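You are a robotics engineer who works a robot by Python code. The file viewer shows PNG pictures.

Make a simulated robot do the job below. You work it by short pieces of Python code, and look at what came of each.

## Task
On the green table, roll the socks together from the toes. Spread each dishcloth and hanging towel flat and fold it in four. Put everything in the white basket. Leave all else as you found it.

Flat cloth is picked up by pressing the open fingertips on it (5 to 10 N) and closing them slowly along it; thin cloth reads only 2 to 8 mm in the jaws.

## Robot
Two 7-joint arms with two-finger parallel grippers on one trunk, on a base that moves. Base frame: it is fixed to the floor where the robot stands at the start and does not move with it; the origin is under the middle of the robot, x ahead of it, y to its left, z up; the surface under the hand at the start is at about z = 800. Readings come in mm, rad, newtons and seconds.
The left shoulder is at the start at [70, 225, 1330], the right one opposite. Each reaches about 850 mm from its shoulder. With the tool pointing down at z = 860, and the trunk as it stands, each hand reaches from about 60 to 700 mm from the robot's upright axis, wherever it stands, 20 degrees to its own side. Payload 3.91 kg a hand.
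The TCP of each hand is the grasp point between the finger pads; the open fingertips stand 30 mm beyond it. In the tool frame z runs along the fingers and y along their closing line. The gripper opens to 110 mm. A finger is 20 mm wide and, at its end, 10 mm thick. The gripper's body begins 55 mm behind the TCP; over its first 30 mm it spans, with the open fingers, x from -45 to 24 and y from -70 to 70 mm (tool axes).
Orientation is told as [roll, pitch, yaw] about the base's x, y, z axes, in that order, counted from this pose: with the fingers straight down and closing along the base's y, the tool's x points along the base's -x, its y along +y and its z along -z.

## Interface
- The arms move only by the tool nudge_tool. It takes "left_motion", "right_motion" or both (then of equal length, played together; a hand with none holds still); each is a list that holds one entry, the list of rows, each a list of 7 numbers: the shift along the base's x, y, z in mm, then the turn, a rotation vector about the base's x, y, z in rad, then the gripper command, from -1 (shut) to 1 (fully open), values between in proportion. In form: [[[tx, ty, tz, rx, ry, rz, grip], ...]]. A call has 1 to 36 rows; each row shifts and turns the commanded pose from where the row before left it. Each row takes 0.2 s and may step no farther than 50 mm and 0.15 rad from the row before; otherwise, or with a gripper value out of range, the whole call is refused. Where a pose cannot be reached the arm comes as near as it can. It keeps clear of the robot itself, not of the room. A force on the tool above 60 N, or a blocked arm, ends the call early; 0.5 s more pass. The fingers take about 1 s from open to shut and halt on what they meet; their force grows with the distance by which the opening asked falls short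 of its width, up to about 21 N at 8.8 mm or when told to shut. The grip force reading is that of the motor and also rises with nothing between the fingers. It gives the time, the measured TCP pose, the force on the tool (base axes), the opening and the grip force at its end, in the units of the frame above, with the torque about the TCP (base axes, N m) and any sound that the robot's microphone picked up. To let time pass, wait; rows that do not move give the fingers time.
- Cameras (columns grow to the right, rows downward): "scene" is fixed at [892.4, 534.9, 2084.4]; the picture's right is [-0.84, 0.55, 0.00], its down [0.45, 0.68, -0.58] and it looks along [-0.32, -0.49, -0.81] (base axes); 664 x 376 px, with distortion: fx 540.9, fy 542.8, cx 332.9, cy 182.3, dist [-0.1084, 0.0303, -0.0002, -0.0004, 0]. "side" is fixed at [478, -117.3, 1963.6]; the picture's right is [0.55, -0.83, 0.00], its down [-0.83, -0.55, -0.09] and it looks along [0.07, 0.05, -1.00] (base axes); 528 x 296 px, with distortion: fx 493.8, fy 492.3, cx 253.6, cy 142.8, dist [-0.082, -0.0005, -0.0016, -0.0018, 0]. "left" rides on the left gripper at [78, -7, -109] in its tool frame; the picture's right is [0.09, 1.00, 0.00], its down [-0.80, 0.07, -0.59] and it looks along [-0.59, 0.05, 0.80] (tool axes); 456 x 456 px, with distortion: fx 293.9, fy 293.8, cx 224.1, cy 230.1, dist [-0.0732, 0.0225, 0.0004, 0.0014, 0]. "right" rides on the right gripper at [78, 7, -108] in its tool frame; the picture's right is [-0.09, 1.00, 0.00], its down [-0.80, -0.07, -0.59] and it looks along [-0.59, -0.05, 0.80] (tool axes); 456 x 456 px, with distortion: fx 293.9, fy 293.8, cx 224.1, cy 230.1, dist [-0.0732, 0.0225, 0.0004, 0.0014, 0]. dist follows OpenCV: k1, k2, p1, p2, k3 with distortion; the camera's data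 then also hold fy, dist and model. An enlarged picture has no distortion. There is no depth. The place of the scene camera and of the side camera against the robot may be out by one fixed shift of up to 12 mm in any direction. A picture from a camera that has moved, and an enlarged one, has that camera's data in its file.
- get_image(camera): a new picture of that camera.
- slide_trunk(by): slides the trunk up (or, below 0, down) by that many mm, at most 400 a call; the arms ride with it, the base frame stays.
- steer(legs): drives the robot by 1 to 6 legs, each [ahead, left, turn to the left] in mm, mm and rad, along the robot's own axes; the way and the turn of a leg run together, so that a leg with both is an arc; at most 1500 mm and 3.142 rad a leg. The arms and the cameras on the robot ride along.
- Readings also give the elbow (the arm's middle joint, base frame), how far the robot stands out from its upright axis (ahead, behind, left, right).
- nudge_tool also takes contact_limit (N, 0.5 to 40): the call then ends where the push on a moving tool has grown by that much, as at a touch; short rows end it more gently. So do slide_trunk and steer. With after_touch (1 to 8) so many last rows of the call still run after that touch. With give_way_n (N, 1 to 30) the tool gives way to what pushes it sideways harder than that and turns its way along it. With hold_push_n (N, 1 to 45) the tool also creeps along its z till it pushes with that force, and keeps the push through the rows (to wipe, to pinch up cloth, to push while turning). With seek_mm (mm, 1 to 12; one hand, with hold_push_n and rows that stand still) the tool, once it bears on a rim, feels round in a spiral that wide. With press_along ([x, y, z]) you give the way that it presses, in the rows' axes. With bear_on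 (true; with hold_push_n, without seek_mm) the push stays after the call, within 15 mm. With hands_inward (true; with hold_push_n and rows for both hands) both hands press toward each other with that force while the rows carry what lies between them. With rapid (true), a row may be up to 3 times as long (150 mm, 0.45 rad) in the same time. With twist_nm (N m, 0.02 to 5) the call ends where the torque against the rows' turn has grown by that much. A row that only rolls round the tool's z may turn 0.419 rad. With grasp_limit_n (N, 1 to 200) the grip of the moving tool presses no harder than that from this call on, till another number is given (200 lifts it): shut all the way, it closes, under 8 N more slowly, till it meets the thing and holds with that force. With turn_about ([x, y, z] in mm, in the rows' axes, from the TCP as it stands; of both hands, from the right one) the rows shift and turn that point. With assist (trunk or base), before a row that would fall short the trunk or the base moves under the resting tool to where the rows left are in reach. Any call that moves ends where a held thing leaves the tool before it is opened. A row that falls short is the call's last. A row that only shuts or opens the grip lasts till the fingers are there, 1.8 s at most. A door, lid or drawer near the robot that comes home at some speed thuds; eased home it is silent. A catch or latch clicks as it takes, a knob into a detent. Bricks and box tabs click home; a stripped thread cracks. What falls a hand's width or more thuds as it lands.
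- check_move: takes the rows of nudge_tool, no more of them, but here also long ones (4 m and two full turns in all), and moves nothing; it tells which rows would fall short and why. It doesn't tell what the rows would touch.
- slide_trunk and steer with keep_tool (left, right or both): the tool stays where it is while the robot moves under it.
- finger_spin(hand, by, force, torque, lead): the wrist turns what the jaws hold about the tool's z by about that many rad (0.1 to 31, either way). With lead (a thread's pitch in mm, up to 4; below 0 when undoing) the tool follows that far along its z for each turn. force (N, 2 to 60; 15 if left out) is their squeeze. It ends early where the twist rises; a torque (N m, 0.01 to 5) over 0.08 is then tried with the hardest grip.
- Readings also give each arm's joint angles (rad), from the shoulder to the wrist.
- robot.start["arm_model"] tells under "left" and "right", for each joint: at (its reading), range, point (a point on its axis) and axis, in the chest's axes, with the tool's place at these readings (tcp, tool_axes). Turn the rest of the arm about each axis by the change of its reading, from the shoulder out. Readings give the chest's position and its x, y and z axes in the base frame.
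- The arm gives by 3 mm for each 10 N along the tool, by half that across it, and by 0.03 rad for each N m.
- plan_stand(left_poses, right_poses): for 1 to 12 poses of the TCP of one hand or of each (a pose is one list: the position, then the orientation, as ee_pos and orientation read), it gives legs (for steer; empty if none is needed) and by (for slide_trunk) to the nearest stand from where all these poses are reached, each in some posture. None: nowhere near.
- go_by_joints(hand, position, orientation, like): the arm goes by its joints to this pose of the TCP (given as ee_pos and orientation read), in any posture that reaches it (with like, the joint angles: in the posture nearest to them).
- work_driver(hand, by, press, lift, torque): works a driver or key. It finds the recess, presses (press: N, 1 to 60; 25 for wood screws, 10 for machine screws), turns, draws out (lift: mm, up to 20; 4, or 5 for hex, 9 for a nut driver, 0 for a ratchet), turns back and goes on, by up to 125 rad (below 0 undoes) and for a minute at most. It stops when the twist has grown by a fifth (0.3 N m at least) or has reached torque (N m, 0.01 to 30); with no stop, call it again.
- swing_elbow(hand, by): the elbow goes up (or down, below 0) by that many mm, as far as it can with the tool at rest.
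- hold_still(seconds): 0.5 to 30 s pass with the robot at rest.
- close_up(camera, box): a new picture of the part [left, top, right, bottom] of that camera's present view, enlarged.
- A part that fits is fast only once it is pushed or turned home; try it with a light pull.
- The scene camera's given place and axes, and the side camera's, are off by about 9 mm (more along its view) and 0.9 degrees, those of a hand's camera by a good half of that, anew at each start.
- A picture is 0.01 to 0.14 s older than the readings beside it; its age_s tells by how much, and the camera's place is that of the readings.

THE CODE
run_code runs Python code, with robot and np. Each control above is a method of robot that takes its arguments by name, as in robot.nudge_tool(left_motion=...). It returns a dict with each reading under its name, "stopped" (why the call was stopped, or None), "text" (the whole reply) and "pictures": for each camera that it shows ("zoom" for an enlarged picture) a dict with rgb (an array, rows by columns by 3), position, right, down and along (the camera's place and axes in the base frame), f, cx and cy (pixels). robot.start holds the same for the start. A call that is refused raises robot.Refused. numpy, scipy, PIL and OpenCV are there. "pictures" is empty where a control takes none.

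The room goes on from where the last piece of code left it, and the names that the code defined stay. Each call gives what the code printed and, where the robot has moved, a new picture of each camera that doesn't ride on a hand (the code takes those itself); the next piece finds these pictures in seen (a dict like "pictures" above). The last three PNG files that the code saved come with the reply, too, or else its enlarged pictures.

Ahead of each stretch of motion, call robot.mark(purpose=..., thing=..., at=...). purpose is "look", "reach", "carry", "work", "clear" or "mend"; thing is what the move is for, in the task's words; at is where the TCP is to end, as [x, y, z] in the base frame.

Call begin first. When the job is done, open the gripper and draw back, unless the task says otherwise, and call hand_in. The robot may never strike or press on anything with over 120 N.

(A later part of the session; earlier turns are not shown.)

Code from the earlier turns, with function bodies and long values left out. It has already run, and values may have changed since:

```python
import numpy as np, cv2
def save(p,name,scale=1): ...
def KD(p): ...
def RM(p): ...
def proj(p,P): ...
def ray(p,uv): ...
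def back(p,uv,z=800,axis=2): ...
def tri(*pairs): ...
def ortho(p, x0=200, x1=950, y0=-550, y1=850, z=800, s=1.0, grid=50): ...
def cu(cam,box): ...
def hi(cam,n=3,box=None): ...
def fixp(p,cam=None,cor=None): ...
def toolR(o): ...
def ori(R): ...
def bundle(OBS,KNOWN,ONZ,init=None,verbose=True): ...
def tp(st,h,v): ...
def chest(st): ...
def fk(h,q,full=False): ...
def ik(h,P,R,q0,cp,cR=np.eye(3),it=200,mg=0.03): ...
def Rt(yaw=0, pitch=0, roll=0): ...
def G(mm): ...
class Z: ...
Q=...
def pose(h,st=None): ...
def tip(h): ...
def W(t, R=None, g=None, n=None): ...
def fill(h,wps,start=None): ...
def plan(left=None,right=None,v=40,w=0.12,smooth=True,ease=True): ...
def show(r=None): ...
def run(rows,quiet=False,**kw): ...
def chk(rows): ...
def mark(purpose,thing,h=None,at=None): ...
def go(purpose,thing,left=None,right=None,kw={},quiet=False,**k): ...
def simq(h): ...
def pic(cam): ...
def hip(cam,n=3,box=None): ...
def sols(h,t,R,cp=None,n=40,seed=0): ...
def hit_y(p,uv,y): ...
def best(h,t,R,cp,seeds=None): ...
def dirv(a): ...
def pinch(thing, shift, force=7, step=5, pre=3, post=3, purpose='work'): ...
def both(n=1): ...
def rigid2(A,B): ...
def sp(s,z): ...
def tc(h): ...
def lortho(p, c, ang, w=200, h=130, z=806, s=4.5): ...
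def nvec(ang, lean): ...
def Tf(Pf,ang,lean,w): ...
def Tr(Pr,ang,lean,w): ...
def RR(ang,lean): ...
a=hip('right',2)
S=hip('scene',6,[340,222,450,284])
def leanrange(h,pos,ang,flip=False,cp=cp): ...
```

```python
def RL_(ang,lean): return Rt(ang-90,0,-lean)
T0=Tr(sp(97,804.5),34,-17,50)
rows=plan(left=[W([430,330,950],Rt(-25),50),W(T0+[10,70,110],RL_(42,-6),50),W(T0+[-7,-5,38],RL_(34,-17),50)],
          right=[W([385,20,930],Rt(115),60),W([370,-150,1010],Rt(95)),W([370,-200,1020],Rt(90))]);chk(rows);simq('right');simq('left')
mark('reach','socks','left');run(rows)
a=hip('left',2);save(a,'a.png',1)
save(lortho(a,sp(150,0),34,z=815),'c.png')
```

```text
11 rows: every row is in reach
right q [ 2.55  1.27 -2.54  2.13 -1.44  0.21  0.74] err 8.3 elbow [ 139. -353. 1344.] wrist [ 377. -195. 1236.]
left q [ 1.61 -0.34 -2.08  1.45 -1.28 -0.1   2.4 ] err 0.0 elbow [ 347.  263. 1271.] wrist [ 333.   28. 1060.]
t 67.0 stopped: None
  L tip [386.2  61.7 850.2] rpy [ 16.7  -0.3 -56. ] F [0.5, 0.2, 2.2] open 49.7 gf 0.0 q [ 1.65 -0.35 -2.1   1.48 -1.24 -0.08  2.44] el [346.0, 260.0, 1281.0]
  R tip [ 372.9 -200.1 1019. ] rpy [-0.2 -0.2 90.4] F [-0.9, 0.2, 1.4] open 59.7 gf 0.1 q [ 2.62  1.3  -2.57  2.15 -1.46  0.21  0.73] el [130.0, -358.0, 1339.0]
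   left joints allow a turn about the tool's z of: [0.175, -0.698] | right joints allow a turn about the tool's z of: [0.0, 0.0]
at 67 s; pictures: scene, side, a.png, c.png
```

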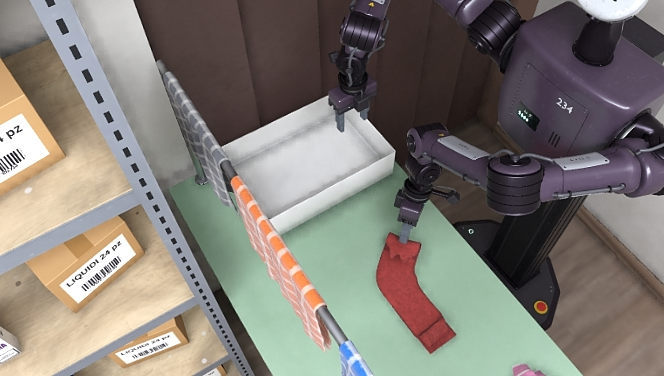

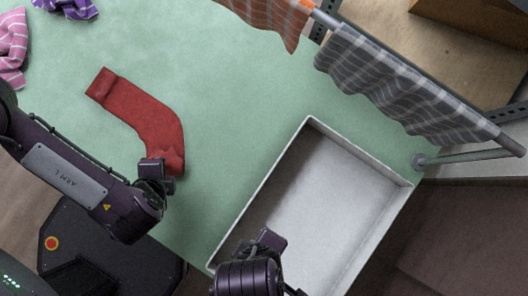

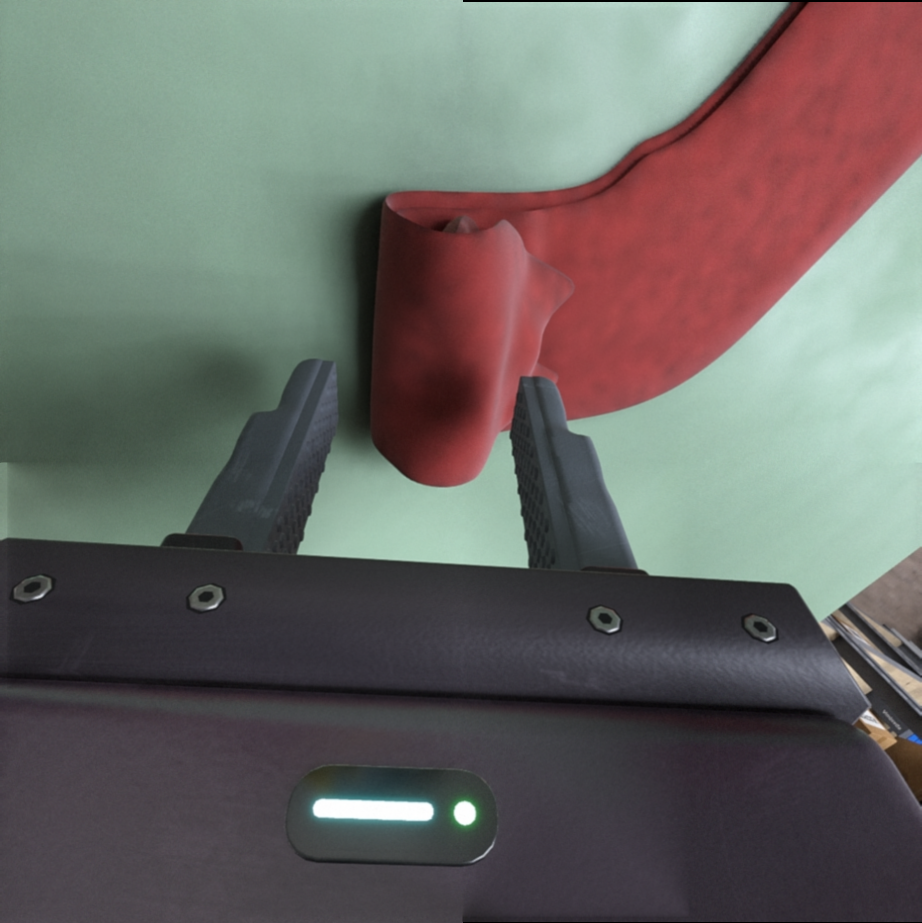

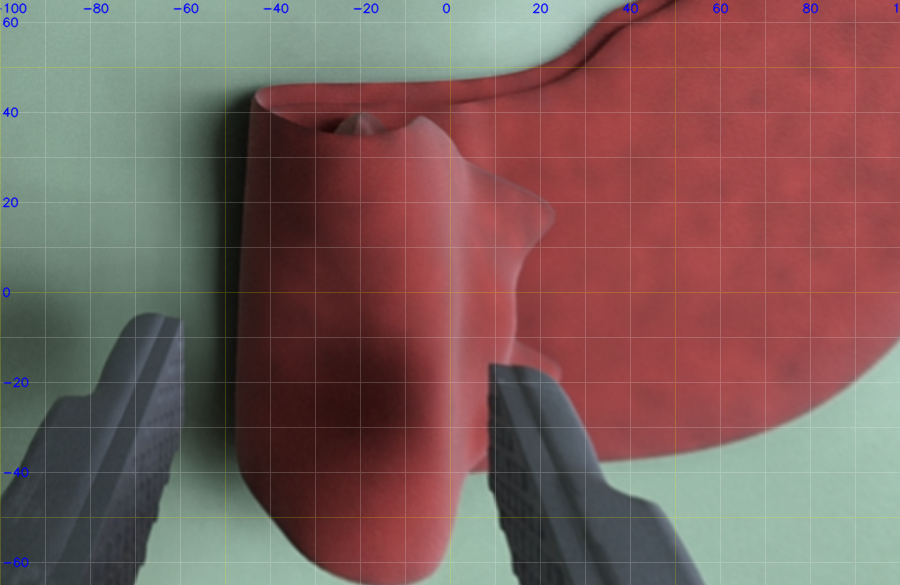

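```python
go('reach','socks',left=[W(Tr(sp(97,804),34,-12,56),RL_(34,-12),56,n=4)])
Tc=sp(124,809.5)
go('work','socks',left=[W(sp(124,809.5),RL_(34,-14),34,n=3),W(sp(124,809),RL_(34,-18),0,n=5),W(None,n=3)],ease=False,smooth=False)
a=hip('left',3,[110,40,350,290]);save(a,'a.png',1.)
go('work','socks',left=[W(sp(120,828),RL_(34,5)),W(sp(128,836),RL_(34,32)),W(sp(140,826),RL_(34,55))])
a=hip('left',3,[110,40,350,290]);save(a,'b.png',1.)
D=hip('side',6,[130,130,218,180]);save(D,'c.png',1.5)
```

```text
t 69.1 stopped: None
  L tip [395.6  71.6 809.5] rpy [ 12.3   0.1 -56. ] F [3.0, -0.1, 1.4] open 55.6 gf 0.0 q [ 1.51 -0.26 -2.1   1.4  -1.19 -0.14  2.28] el [355.0, 286.0, 1242.0]
  R tip [ 372.6 -201.4 1019.1] rpy [-0.2 -0.2 90.4] F [-2.1, -1.5, -0.1] open 59.7 gf 0.0 q [ 2.62  1.31 -2.57  2.15 -1.47  0.2   0.72] el [129.0, -358.0, 1338.0]
   left joints allow a turn about the tool's z of: [1.047, -0.873]
t 71.5 stopped: None
  L tip [396.4  70.7 809.2] rpy [ 18.    0.1 -56.1] F [1.6, -0.1, 4.5] open 8.4 gf 17.5 q [ 1.5  -0.33 -2.13  1.37 -1.25 -0.2   2.34] el [347.0, 265.0, 1239.0]
  R tip [ 372.5 -201.4 1019.1] rpy [-0.2 -0.2 90.4] F [-1.7, -0.9, -0.1] open 59.7 gf 0.0 q [ 2.62  1.31 -2.57  2.15 -1.46  0.2   0.72] el [129.0, -358.0, 1339.0]
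   left joints allow a turn about the tool's z of: [0.349, -0.698]
t 74.9 stopped: None
  L tip [409.4  79.9 825.6] rpy [-54.8   0.  -55.9] F [0.2, 1.6, 1.6] open 7.8 gf 16.5 q [ 1.29 -0.13 -2.23  0.64 -0.97  1.25  1.54] el [351.0, 322.0, 1179.0]
  R tip [ 372.7 -201.5 1019. ] rpy [-0.2 -0.2 90.4] F [-1.1, -0.2, -0.4] open 59.7 gf 0.1 q [ 2.62  1.31 -2.57  2.15 -1.47  0.2   0.72] el [128.0, -359.0, 1338.0]
   left joints allow a turn about the tool's z of: [5.411, -1.571]
at 75 s; pictures: scene, side, a.png, b.png, c.png
```

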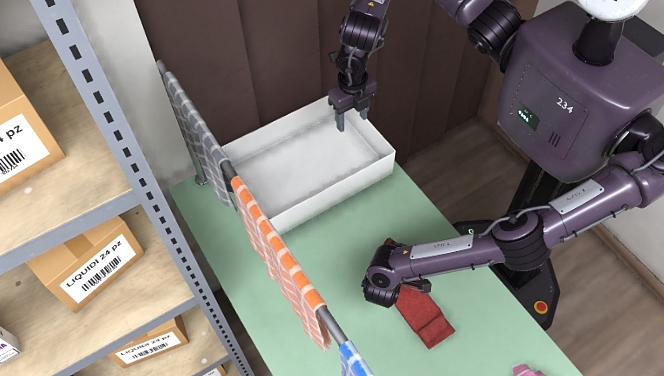

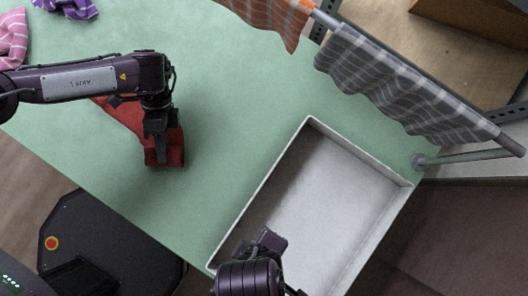

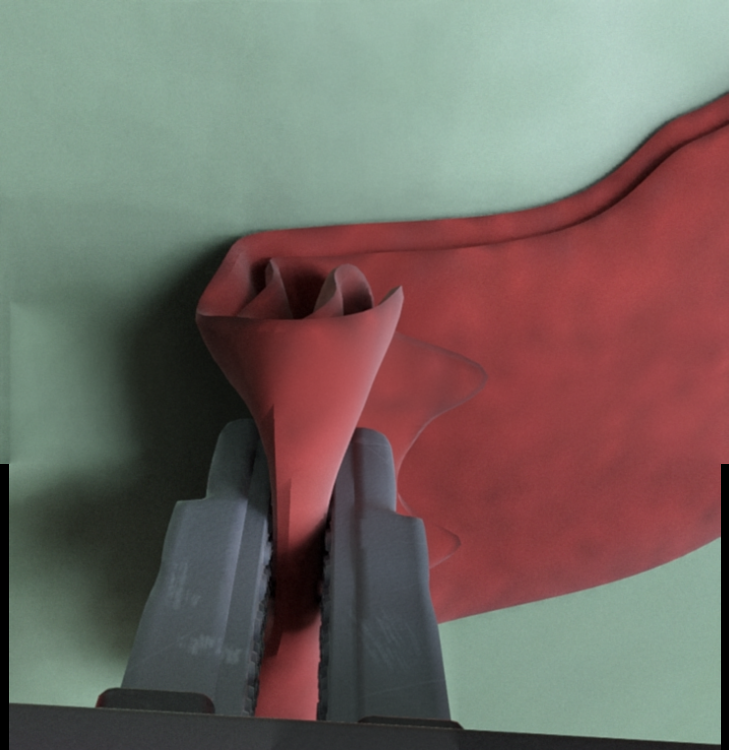

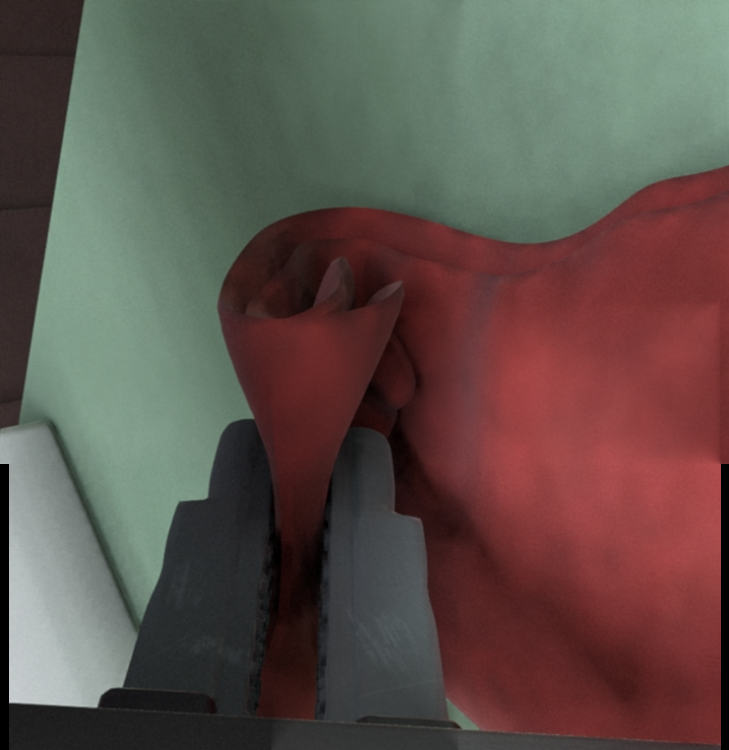

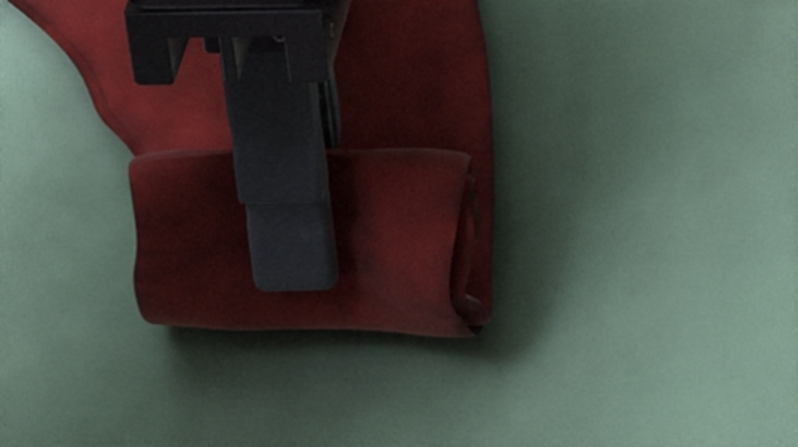

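```python
Pr=sp(137.5,830)
go('work','socks',left=[W(Tr(Pr,34,46,17),RL_(34,46),22,n=3),W(Tr(Pr,34,30,30),RL_(34,30),36,n=3),W(Tr(Pr+[0,0,1],34,14,50),RL_(34,14),52,n=3),W(None,n=1)],ease=False)
a=hip('left',3,[110,40,350,290]);save(a,'a.png',1.)
D=hip('side',6,[130,130,218,180]);save(D,'c.png',1.5)
```

```text
t 78.1 stopped: None
  L tip [426.2  90.8 824.5] rpy [-14.2  -0.1 -55.9] F [-0.1, 0.5, 1.2] open 52.4 gf 0.0 q [ 1.45  0.04 -1.96  1.28 -1.09  0.23  1.87] el [368.0, 372.0, 1228.0]
  R tip [ 372.7 -201.4 1019. ] rpy [-0.2 -0.2 90.4] F [-0.3, -1.8, -0.9] open 59.7 gf 0.0 q [ 2.62  1.31 -2.57  2.15 -1.47  0.2   0.72] el [128.0, -359.0, 1338.0]
   left joints allow a turn about the tool's z of: [5.236, -1.396]
at 78 s; pictures: scene, side, a.png, c.png
```

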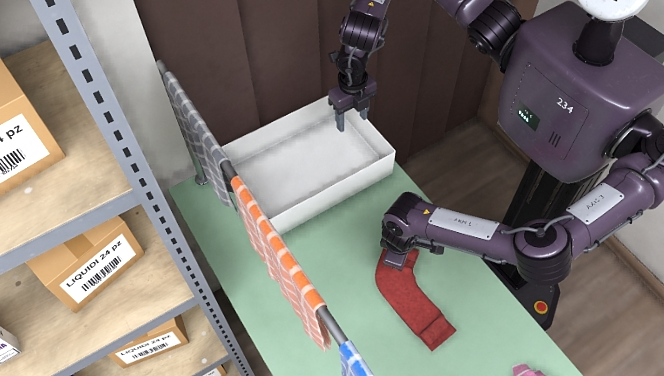

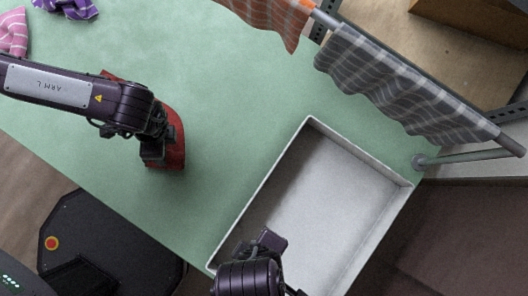

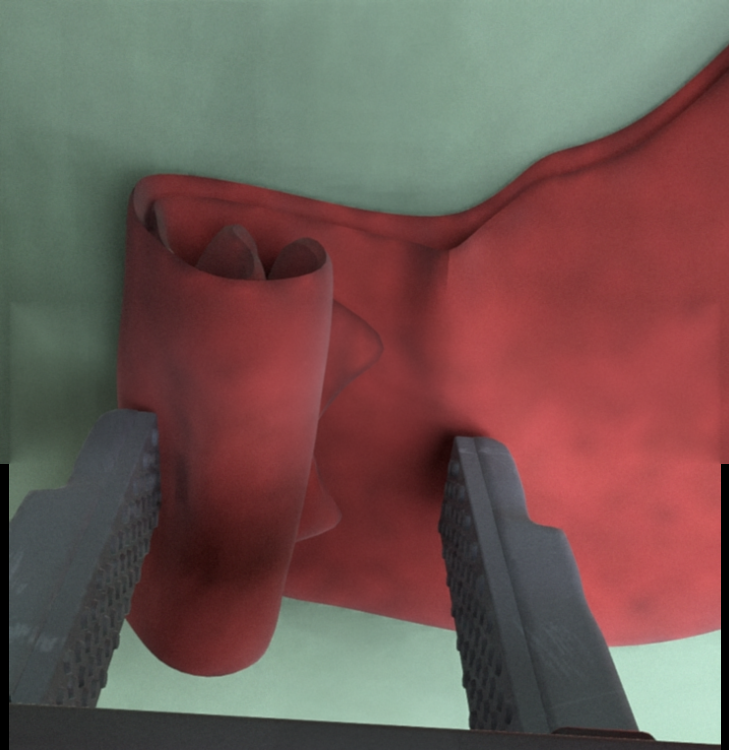

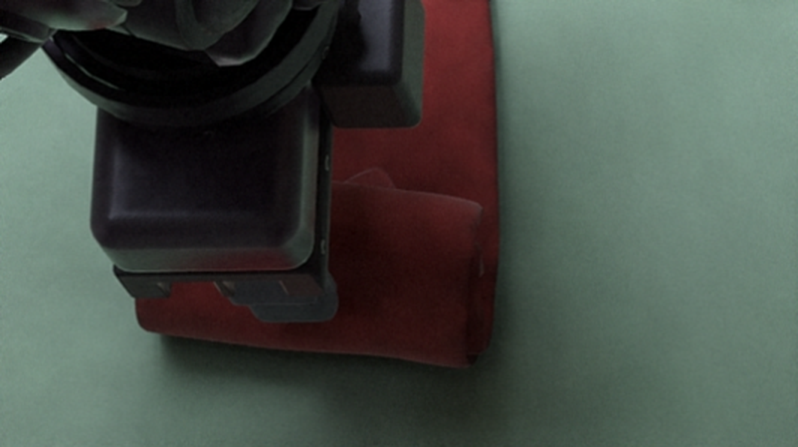

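```python
go('work','socks',left=[W(Tr(sp(160,829),34,6,52),RL_(34,6),n=4),W(Tr(sp(185,827),34,0,52),RL_(34,0),n=4)])
a=hip('left',3,[80,40,320,290]);save(a,'a.png',1.)
D=hip('side',6,[130,120,218,170]);save(D,'c.png',1.5)
```

```text
t 80.2 stopped: None
  L tip [467.7 119.1 827.2] rpy [ -0.1   0.2 -55.8] F [0.3, -0.6, 0.2] open 52.4 gf 0.0 q [ 1.53  0.   -2.04  1.3  -1.11  0.08  1.93] el [369.0, 360.0, 1249.0]
  R tip [ 372.6 -201.5 1019.1] rpy [-0.2 -0.2 90.4] F [-0.5, -0.8, -0.4] open 59.7 gf 0.0 q [ 2.62  1.31 -2.57  2.15 -1.47  0.2   0.72] el [128.0, -359.0, 1338.0]
   left joints allow a turn about the tool's z of: [5.236, -1.222]
at 80 s; pictures: scene, side, a.png, c.png
```

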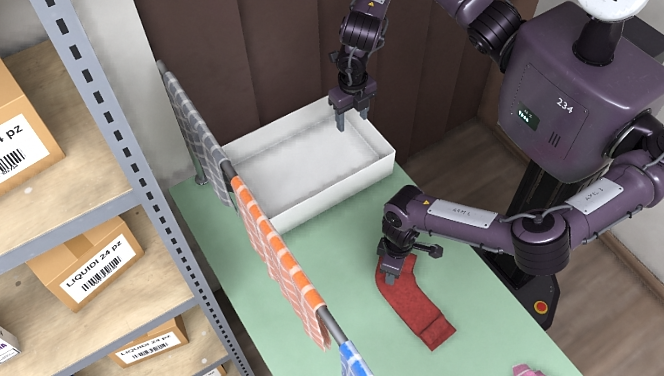

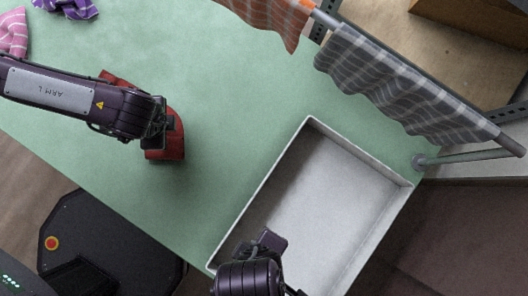

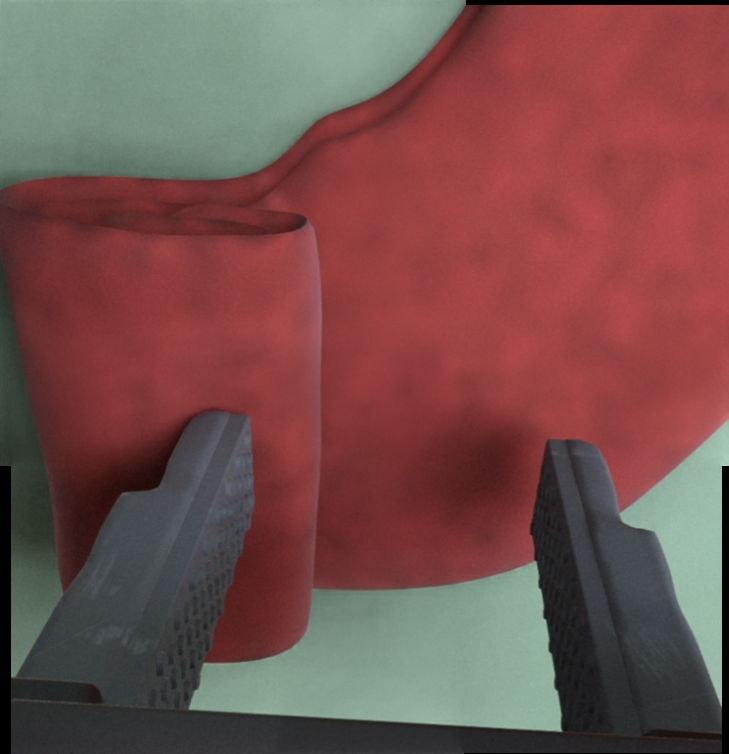

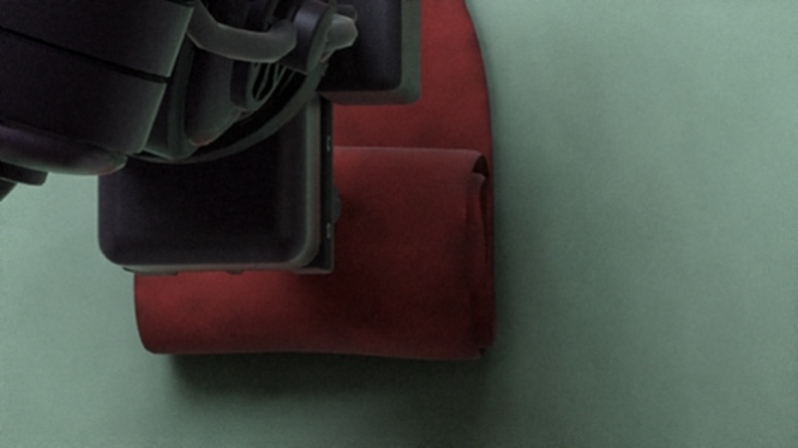

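```python
go('reach','socks',left=[W(sp(205,846),RL_(34,-2),62,n=2),W(sp(172,842),RL_(35,-6),66,n=2),W(Tr(sp(139,803.5),35,-6,66),RL_(35,-6),66,n=3)])
go('work','socks',left=[W(sp(171,808),RL_(35,-10),38,n=3),W(sp(171,809.5),RL_(35,-18),0,n=5),W(None,n=3)],ease=False,smooth=False)
a=hip('left',3,[110,40,350,290]);save(a,'a.png',1.)
go('work','socks',left=[W(sp(172,830),RL_(42,5)),W([450,113,838],RL_(52,32)),W([463,126,828],RL_(60,55))])
a=hip('left',2);save(a,'b.png',1.)
D=hip('side',6,[120,110,208,160]);save(D,'c.png',1.5)
```

```text
t 82.2 stopped: None
  L tip [435.   98.  811.4] rpy [  5.7  -0.1 -55.1] F [0.4, 2.2, 14.1] open 65.9 gf 0.1 q [ 1.48 -0.09 -2.04  1.35 -1.14 -0.08  2.07] el [365.0, 334.0, 1235.9]
  R tip [ 371.6 -200.8 1019.6] rpy [-0.3 -0.2 90.4] F [-0.2, 1.4, 0.5] open 59.7 gf 0.1 q [ 2.62  1.31 -2.57  2.15 -1.46  0.2   0.72] el [129.0, -359.0, 1338.0]
   left joints allow a turn about the tool's z of: [2.269, -1.047]
t 84.7 stopped: None
  L tip [433.5  95.  810. ] rpy [ 18.2  -0.2 -55. ] F [-0.8, 0.4, 15.6] open 0.0 gf 2.5 q [ 1.49 -0.24 -2.12  1.34 -1.23 -0.22  2.24] el [356.0, 291.0, 1237.0]
  R tip [ 372.  -201.5 1019.3] rpy [-0.2 -0.2 90.4] F [0.2, -2.1, 1.7] open 59.7 gf 0.0 q [ 2.61  1.3  -2.57  2.15 -1.46  0.2   0.72] el [130.0, -358.0, 1340.0]
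   left joints allow a turn about the tool's z of: [1.222, -0.873]
t 88.0 stopped: None
  L tip [464.6 128.5 822.7] rpy [-54.5   0.1 -30.3] F [2.1, 0.7, 2.2] open 0.0 gf 2.8 q [ 1.2   0.29 -1.81  0.94 -0.91  0.85  1.78] el [342.0, 446.0, 1161.0]
  R tip [ 372.6 -201.4 1019.1] rpy [-0.2 -0.2 90.4] F [0.2, 0.1, 1.1] open 59.7 gf 0.1 q [ 2.62  1.31 -2.57  2.15 -1.47  0.2   0.72] el [128.0, -359.0, 1337.0]
   left joints allow a turn about the tool's z of: [5.76, -1.745]
at 88 s; pictures: scene, side, a.png, b.png, c.png
```

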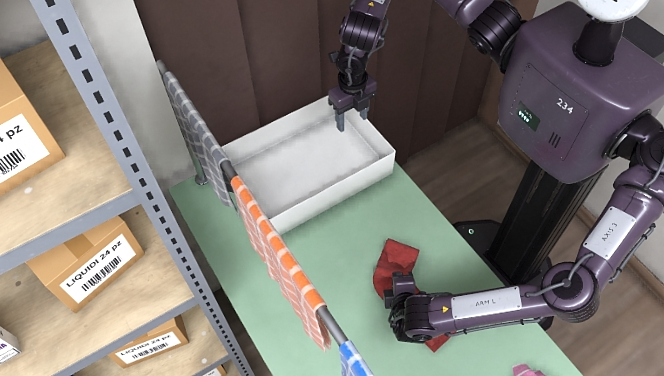

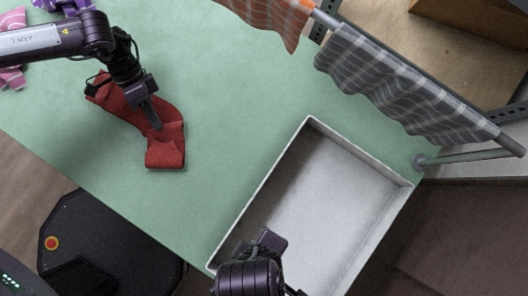

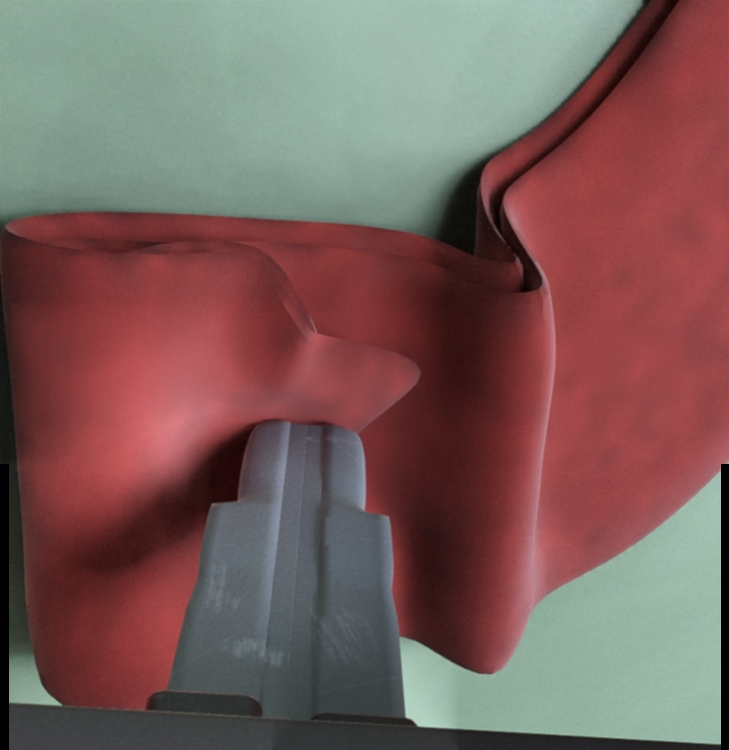

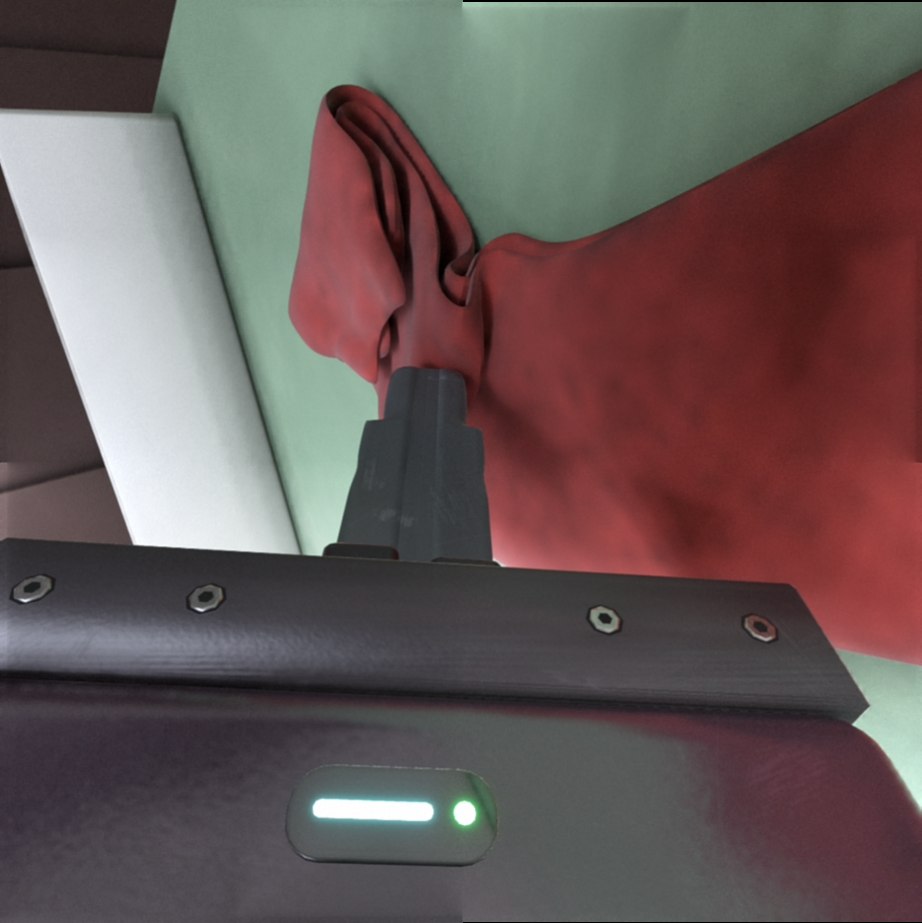

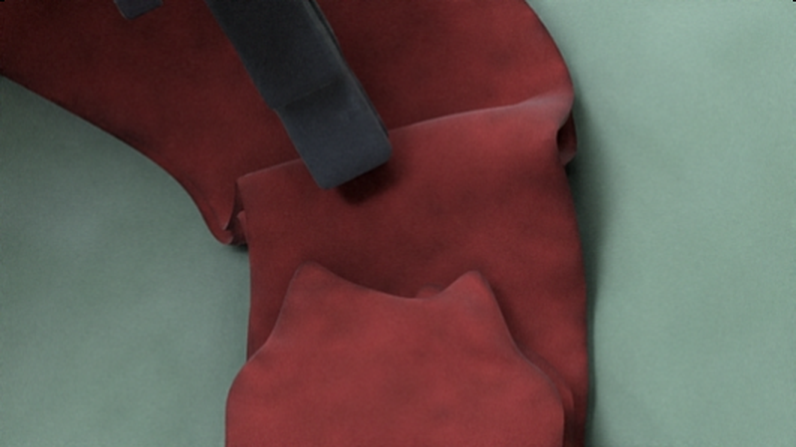

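```python
go('mend','socks',left=[W([466,132,850],RL_(52,38),20),W(sp(135,872),RL_(34,0),70)])
a=hip('left',2);save(a,'a.png',1)
D=hip('side',4,[80,60,220,200]);S=hip('scene',5,[350,220,470,360]);save(S,'b.png',1)
save(np.vstack([lortho(a,sp(170,0),34,w=260,h=160,z=812,s=3.5),lortho(S,sp(170,0),34,w=260,h=160,z=812,s=3.5)]),'c.png')
```

```text
t 90.6 stopped: None
  L tip [404.   77.1 872. ] rpy [ -0.2   0.1 -56.2] F [1.5, -0.1, 1.1] open 70.2 gf 0.1 q [ 1.59 -0.05 -1.94  1.5  -1.2   0.04  2.14] el [369.0, 346.0, 1269.0]
  R tip [ 372.8 -201.1 1019.1] rpy [-0.2 -0.2 90.4] F [0.8, -1.6, 1.0] open 59.7 gf 0.0 q [ 2.61  1.31 -2.57  2.15 -1.46  0.2   0.73] el [129.0, -358.0, 1340.0]
   left joints allow a turn about the tool's z of: [3.142, -0.873]
at 91 s; pictures: scene, side, a.png, b.png, c.png
```

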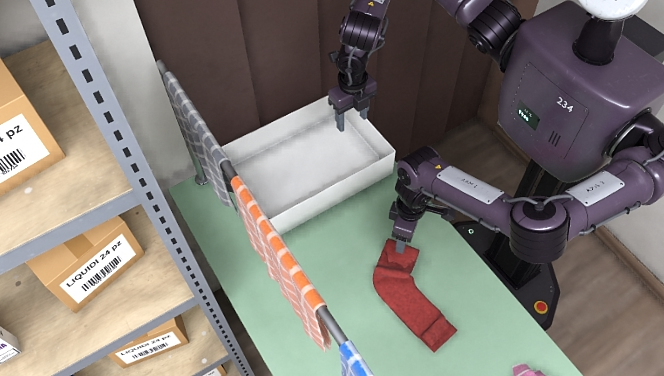

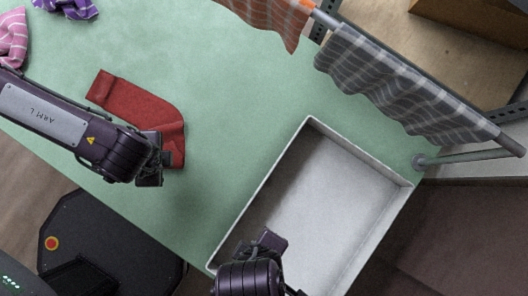

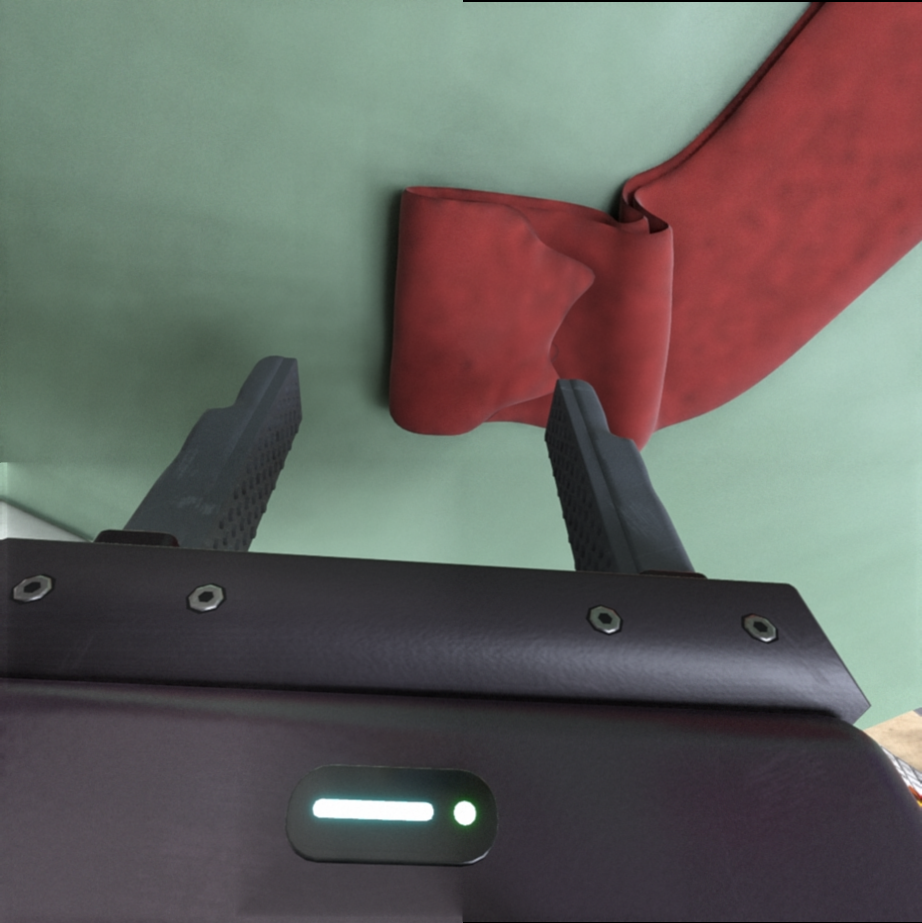

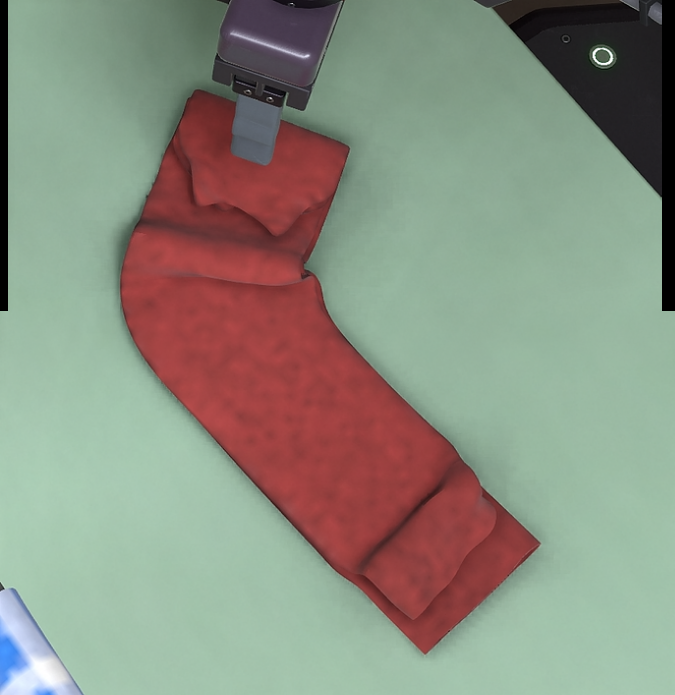

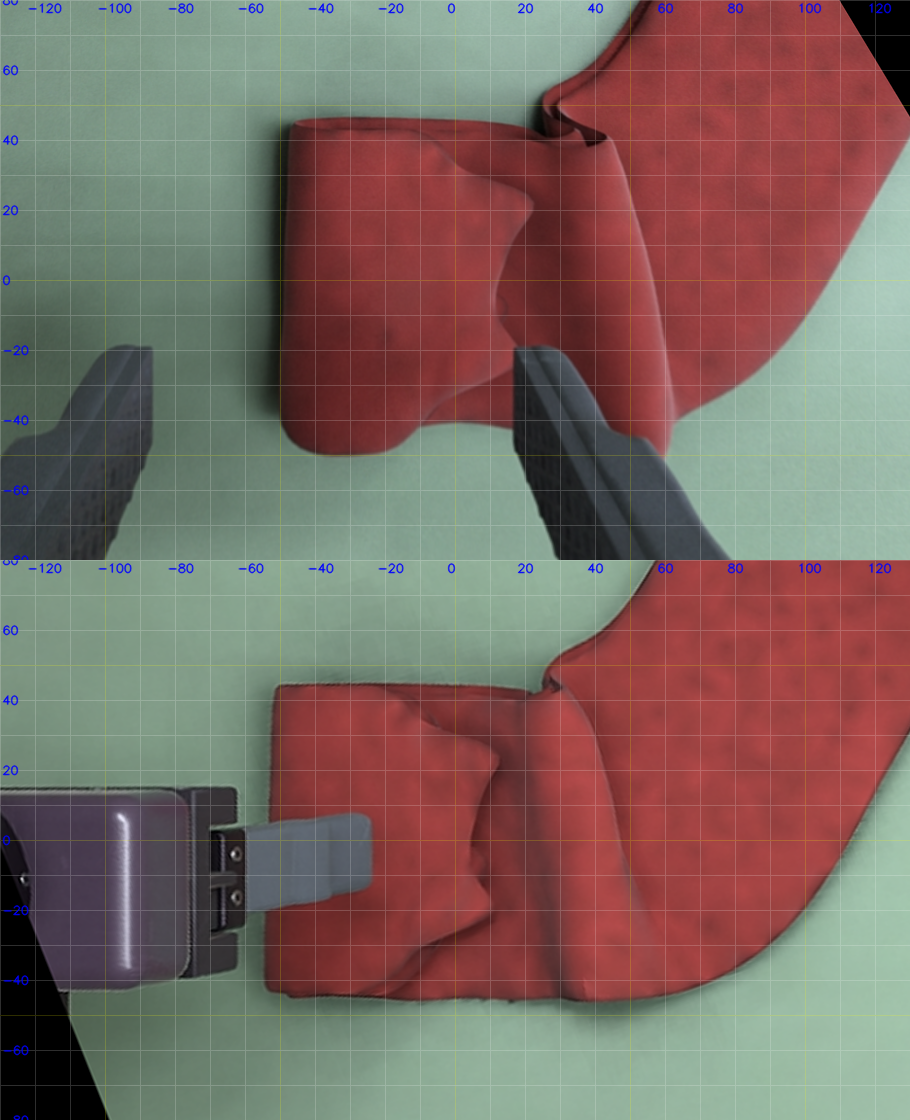

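```python
Pf=sp(148,810.5)
go('mend','socks',left=[W(Tf(sp(148,840),34,-10,38),RL_(34,-10),36,n=3),W(Tf(Pf,34,-12,35),RL_(34,-12),35,n=4),W(None,n=1)])
a=hip('left',3,[110,40,350,290]);save(a,'a.png',1.)
```

```text
t 92.7 stopped: None
  L tip [402.   74.  806.9] rpy [ 11.9   0.  -55.8] F [0.3, 0.1, 4.1] open 35.9 gf 0.1 q [ 1.5  -0.24 -2.1   1.39 -1.19 -0.15  2.26] el [356.0, 291.0, 1237.0]
  R tip [ 372.6 -201.4 1019.1] rpy [-0.2 -0.2 90.4] F [1.2, -1.3, 1.6] open 59.7 gf 0.0 q [ 2.62  1.31 -2.57  2.15 -1.47  0.21  0.72] el [129.0, -358.0, 1337.0]
   left joints allow a turn about the tool's z of: [1.222, -0.873]
at 93 s; pictures: scene, side, a.png
```

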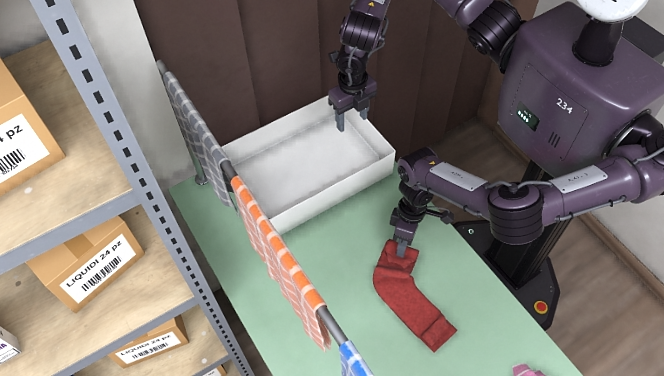

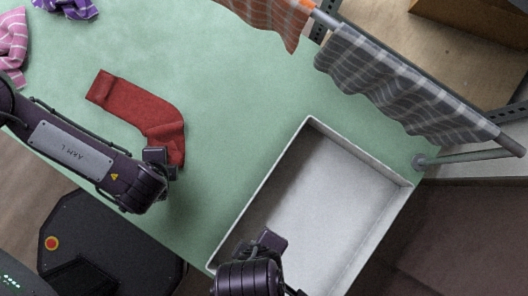

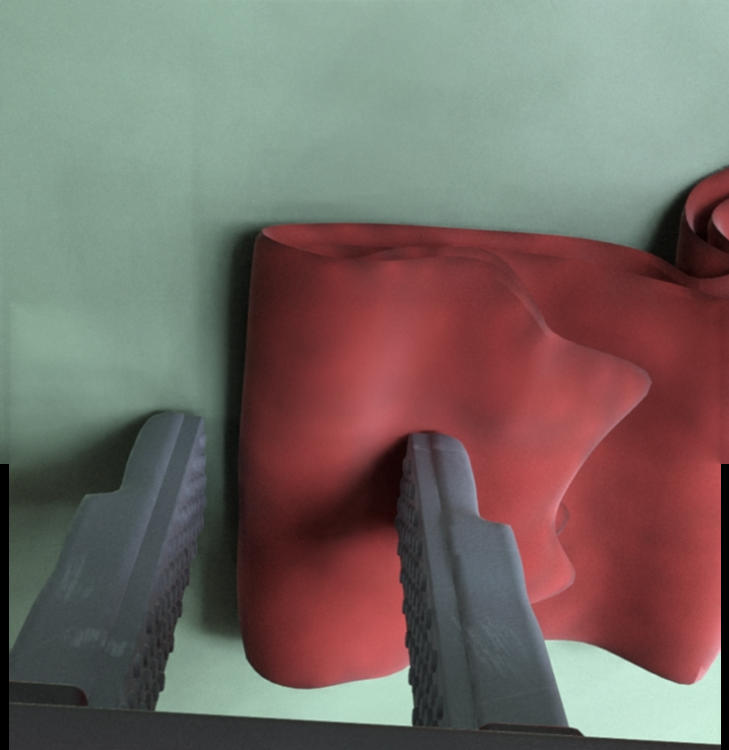

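```python
Pf=sp(148,810)
go('work','socks',left=[W(Tf(Pf,34,-12,34),RL_(34,-12),30,n=1),W(Tf(Pf,34,-15,22),RL_(34,-15),17,n=3),W(Tf(Pf,34,-20,9),RL_(34,-20),0,n=4),W(None,n=3)],ease=False,smooth=False)
a=hip('left',3,[110,40,350,290]);save(a,'a.png',1.)
if Q.st['left_opening']>5:
    go('work','socks',left=[W(sp(136,840),RL_(34,-10),n=3),W(sp(144,876),RL_(34,8),n=3)])
    a=hip('left',2);save(a,'b.png',1.)
    S=hip('scene',5,[350,200,470,360]);save(S,'c.png',1)
```

```text
t 95.0 stopped: None
  L tip [411.9  81.1 808.6] rpy [ 19.8  -0.2 -56.1] F [-1.0, 0.6, 3.2] open 7.3 gf 7.5 q [ 1.5  -0.31 -2.14  1.37 -1.25 -0.22  2.32] el [348.9, 271.0, 1238.0]
  R tip [ 372.6 -201.4 1019. ] rpy [-0.2 -0.2 90.4] F [1.0, -1.0, 1.8] open 59.7 gf 0.1 q [ 2.62  1.31 -2.57  2.15 -1.47  0.21  0.72] el [129.0, -358.0, 1337.0]
   left joints allow a turn about the tool's z of: [0.524, -0.873]
t 96.9 stopped: None
  L tip [412.8  81.5 875.8] rpy [ -7.9  -0.2 -56.1] F [0.2, -0.3, 0.2] open 7.0 gf 7.1 q [ 1.57  0.03 -1.91  1.46 -1.16  0.16  2.03] el [371.0, 369.0, 1265.0]
  R tip [ 372.6 -201.3 1019. ] rpy [-0.2 -0.2 90.4] F [-1.4, -1.4, 1.4] open 59.7 gf 0.0 q [ 2.62  1.31 -2.57  2.15 -1.47  0.2   0.72] el [128.0, -359.0, 1338.0]
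   left joints allow a turn about the tool's z of: [5.585, -1.047]
at 97 s; pictures: scene, side, a.png, b.png, c.png
```

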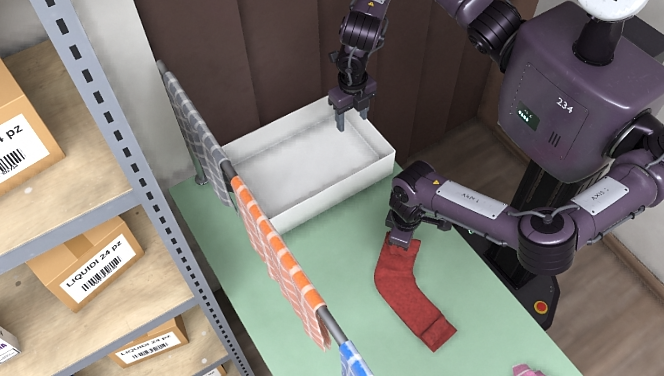

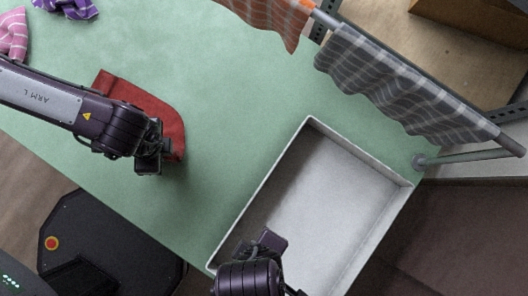

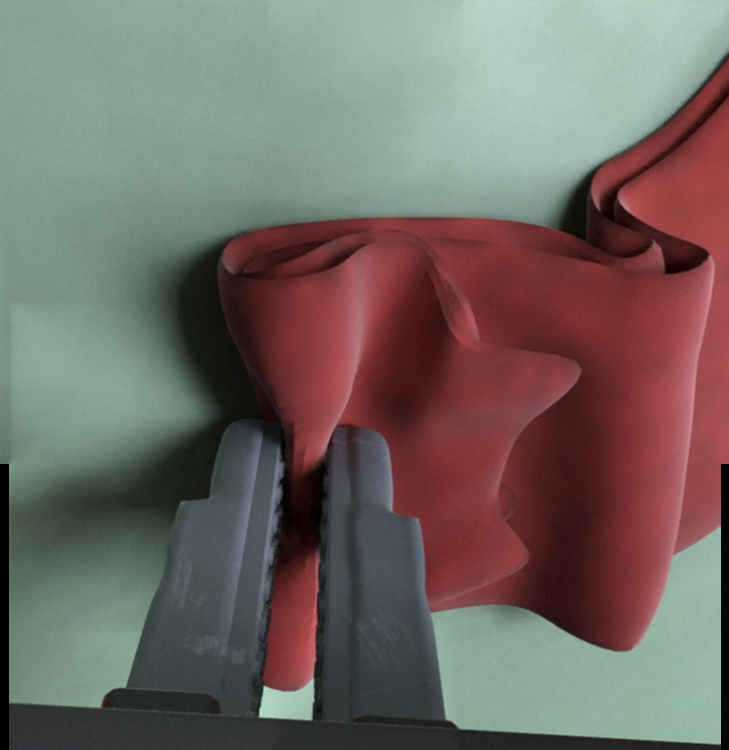

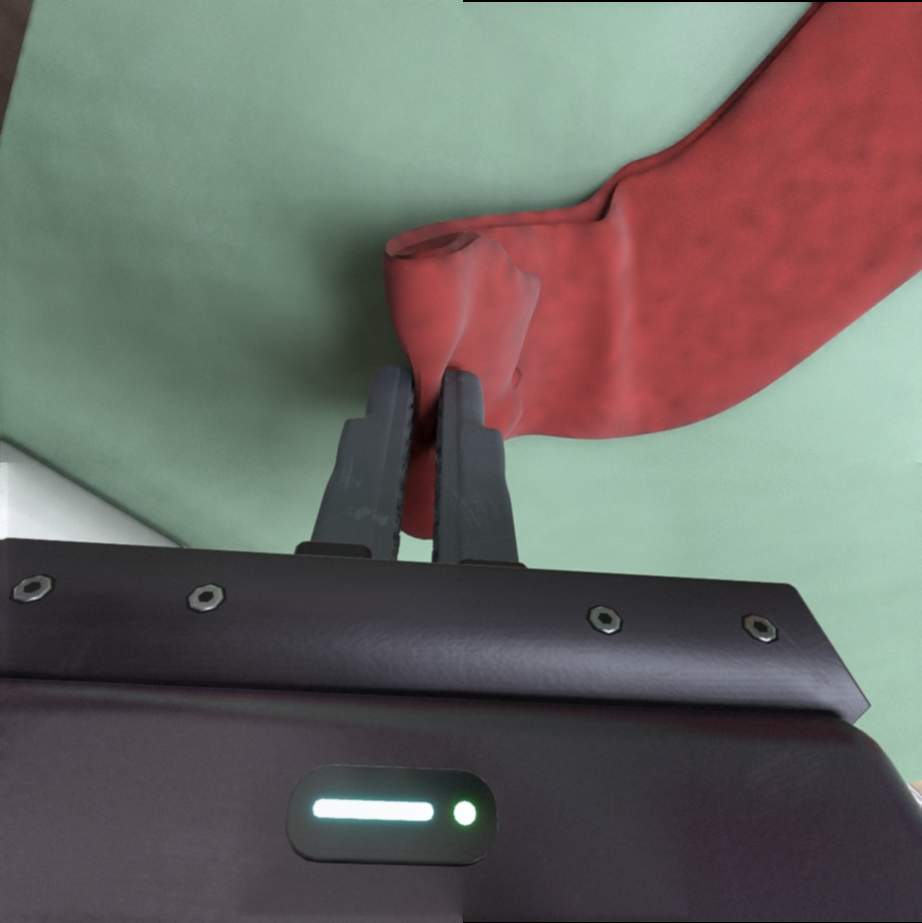

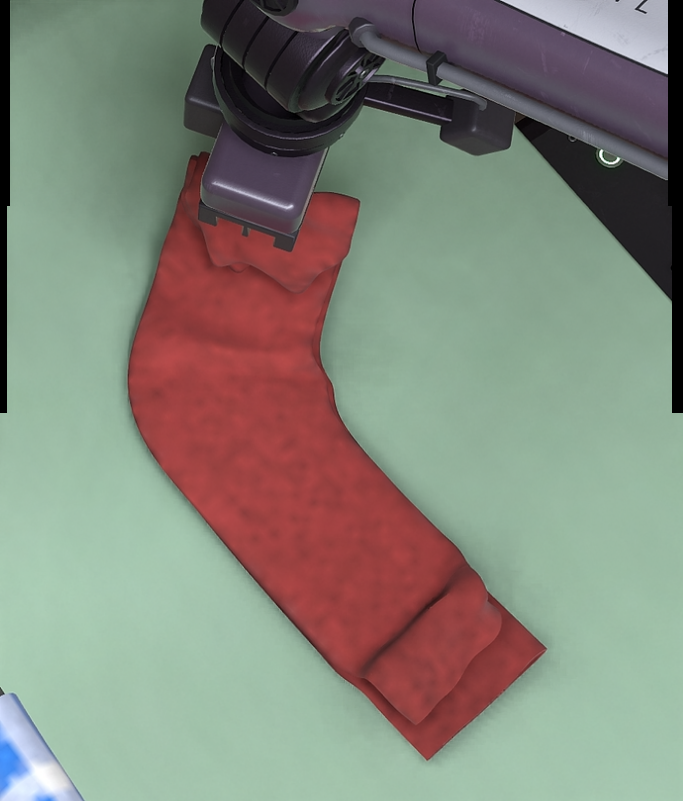

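```python
go('work','socks',left=[W(sp(170,862),RL_(34,32),n=4),W(sp(182,828),RL_(34,54),n=4)])
a=hip('left',3,[110,40,350,290]);save(a,'a.png',1.)
D=hip('side',6,[125,115,213,165]);save(D,'c.png',1.5)
```

```text
t 99.5 stopped: None
  L tip [444.5 102.9 827.5] rpy [-53.8   0.1 -56.1] F [1.5, 0.3, 2.5] open 7.0 gf 6.8 q [ 1.28 -0.21 -2.44  0.44 -0.88  1.46  1.57] el [344.0, 304.0, 1172.0]
  R tip [ 372.6 -201.1 1019.2] rpy [-0.2 -0.2 90.4] F [0.8, -0.6, 1.3] open 59.7 gf 0.1 q [ 2.62  1.31 -2.57  2.15 -1.47  0.2   0.72] el [128.0, -359.0, 1337.0]
   left joints allow a turn about the tool's z of: [5.411, -1.396]
at 100 s; pictures: scene, side, a.png, c.png
```

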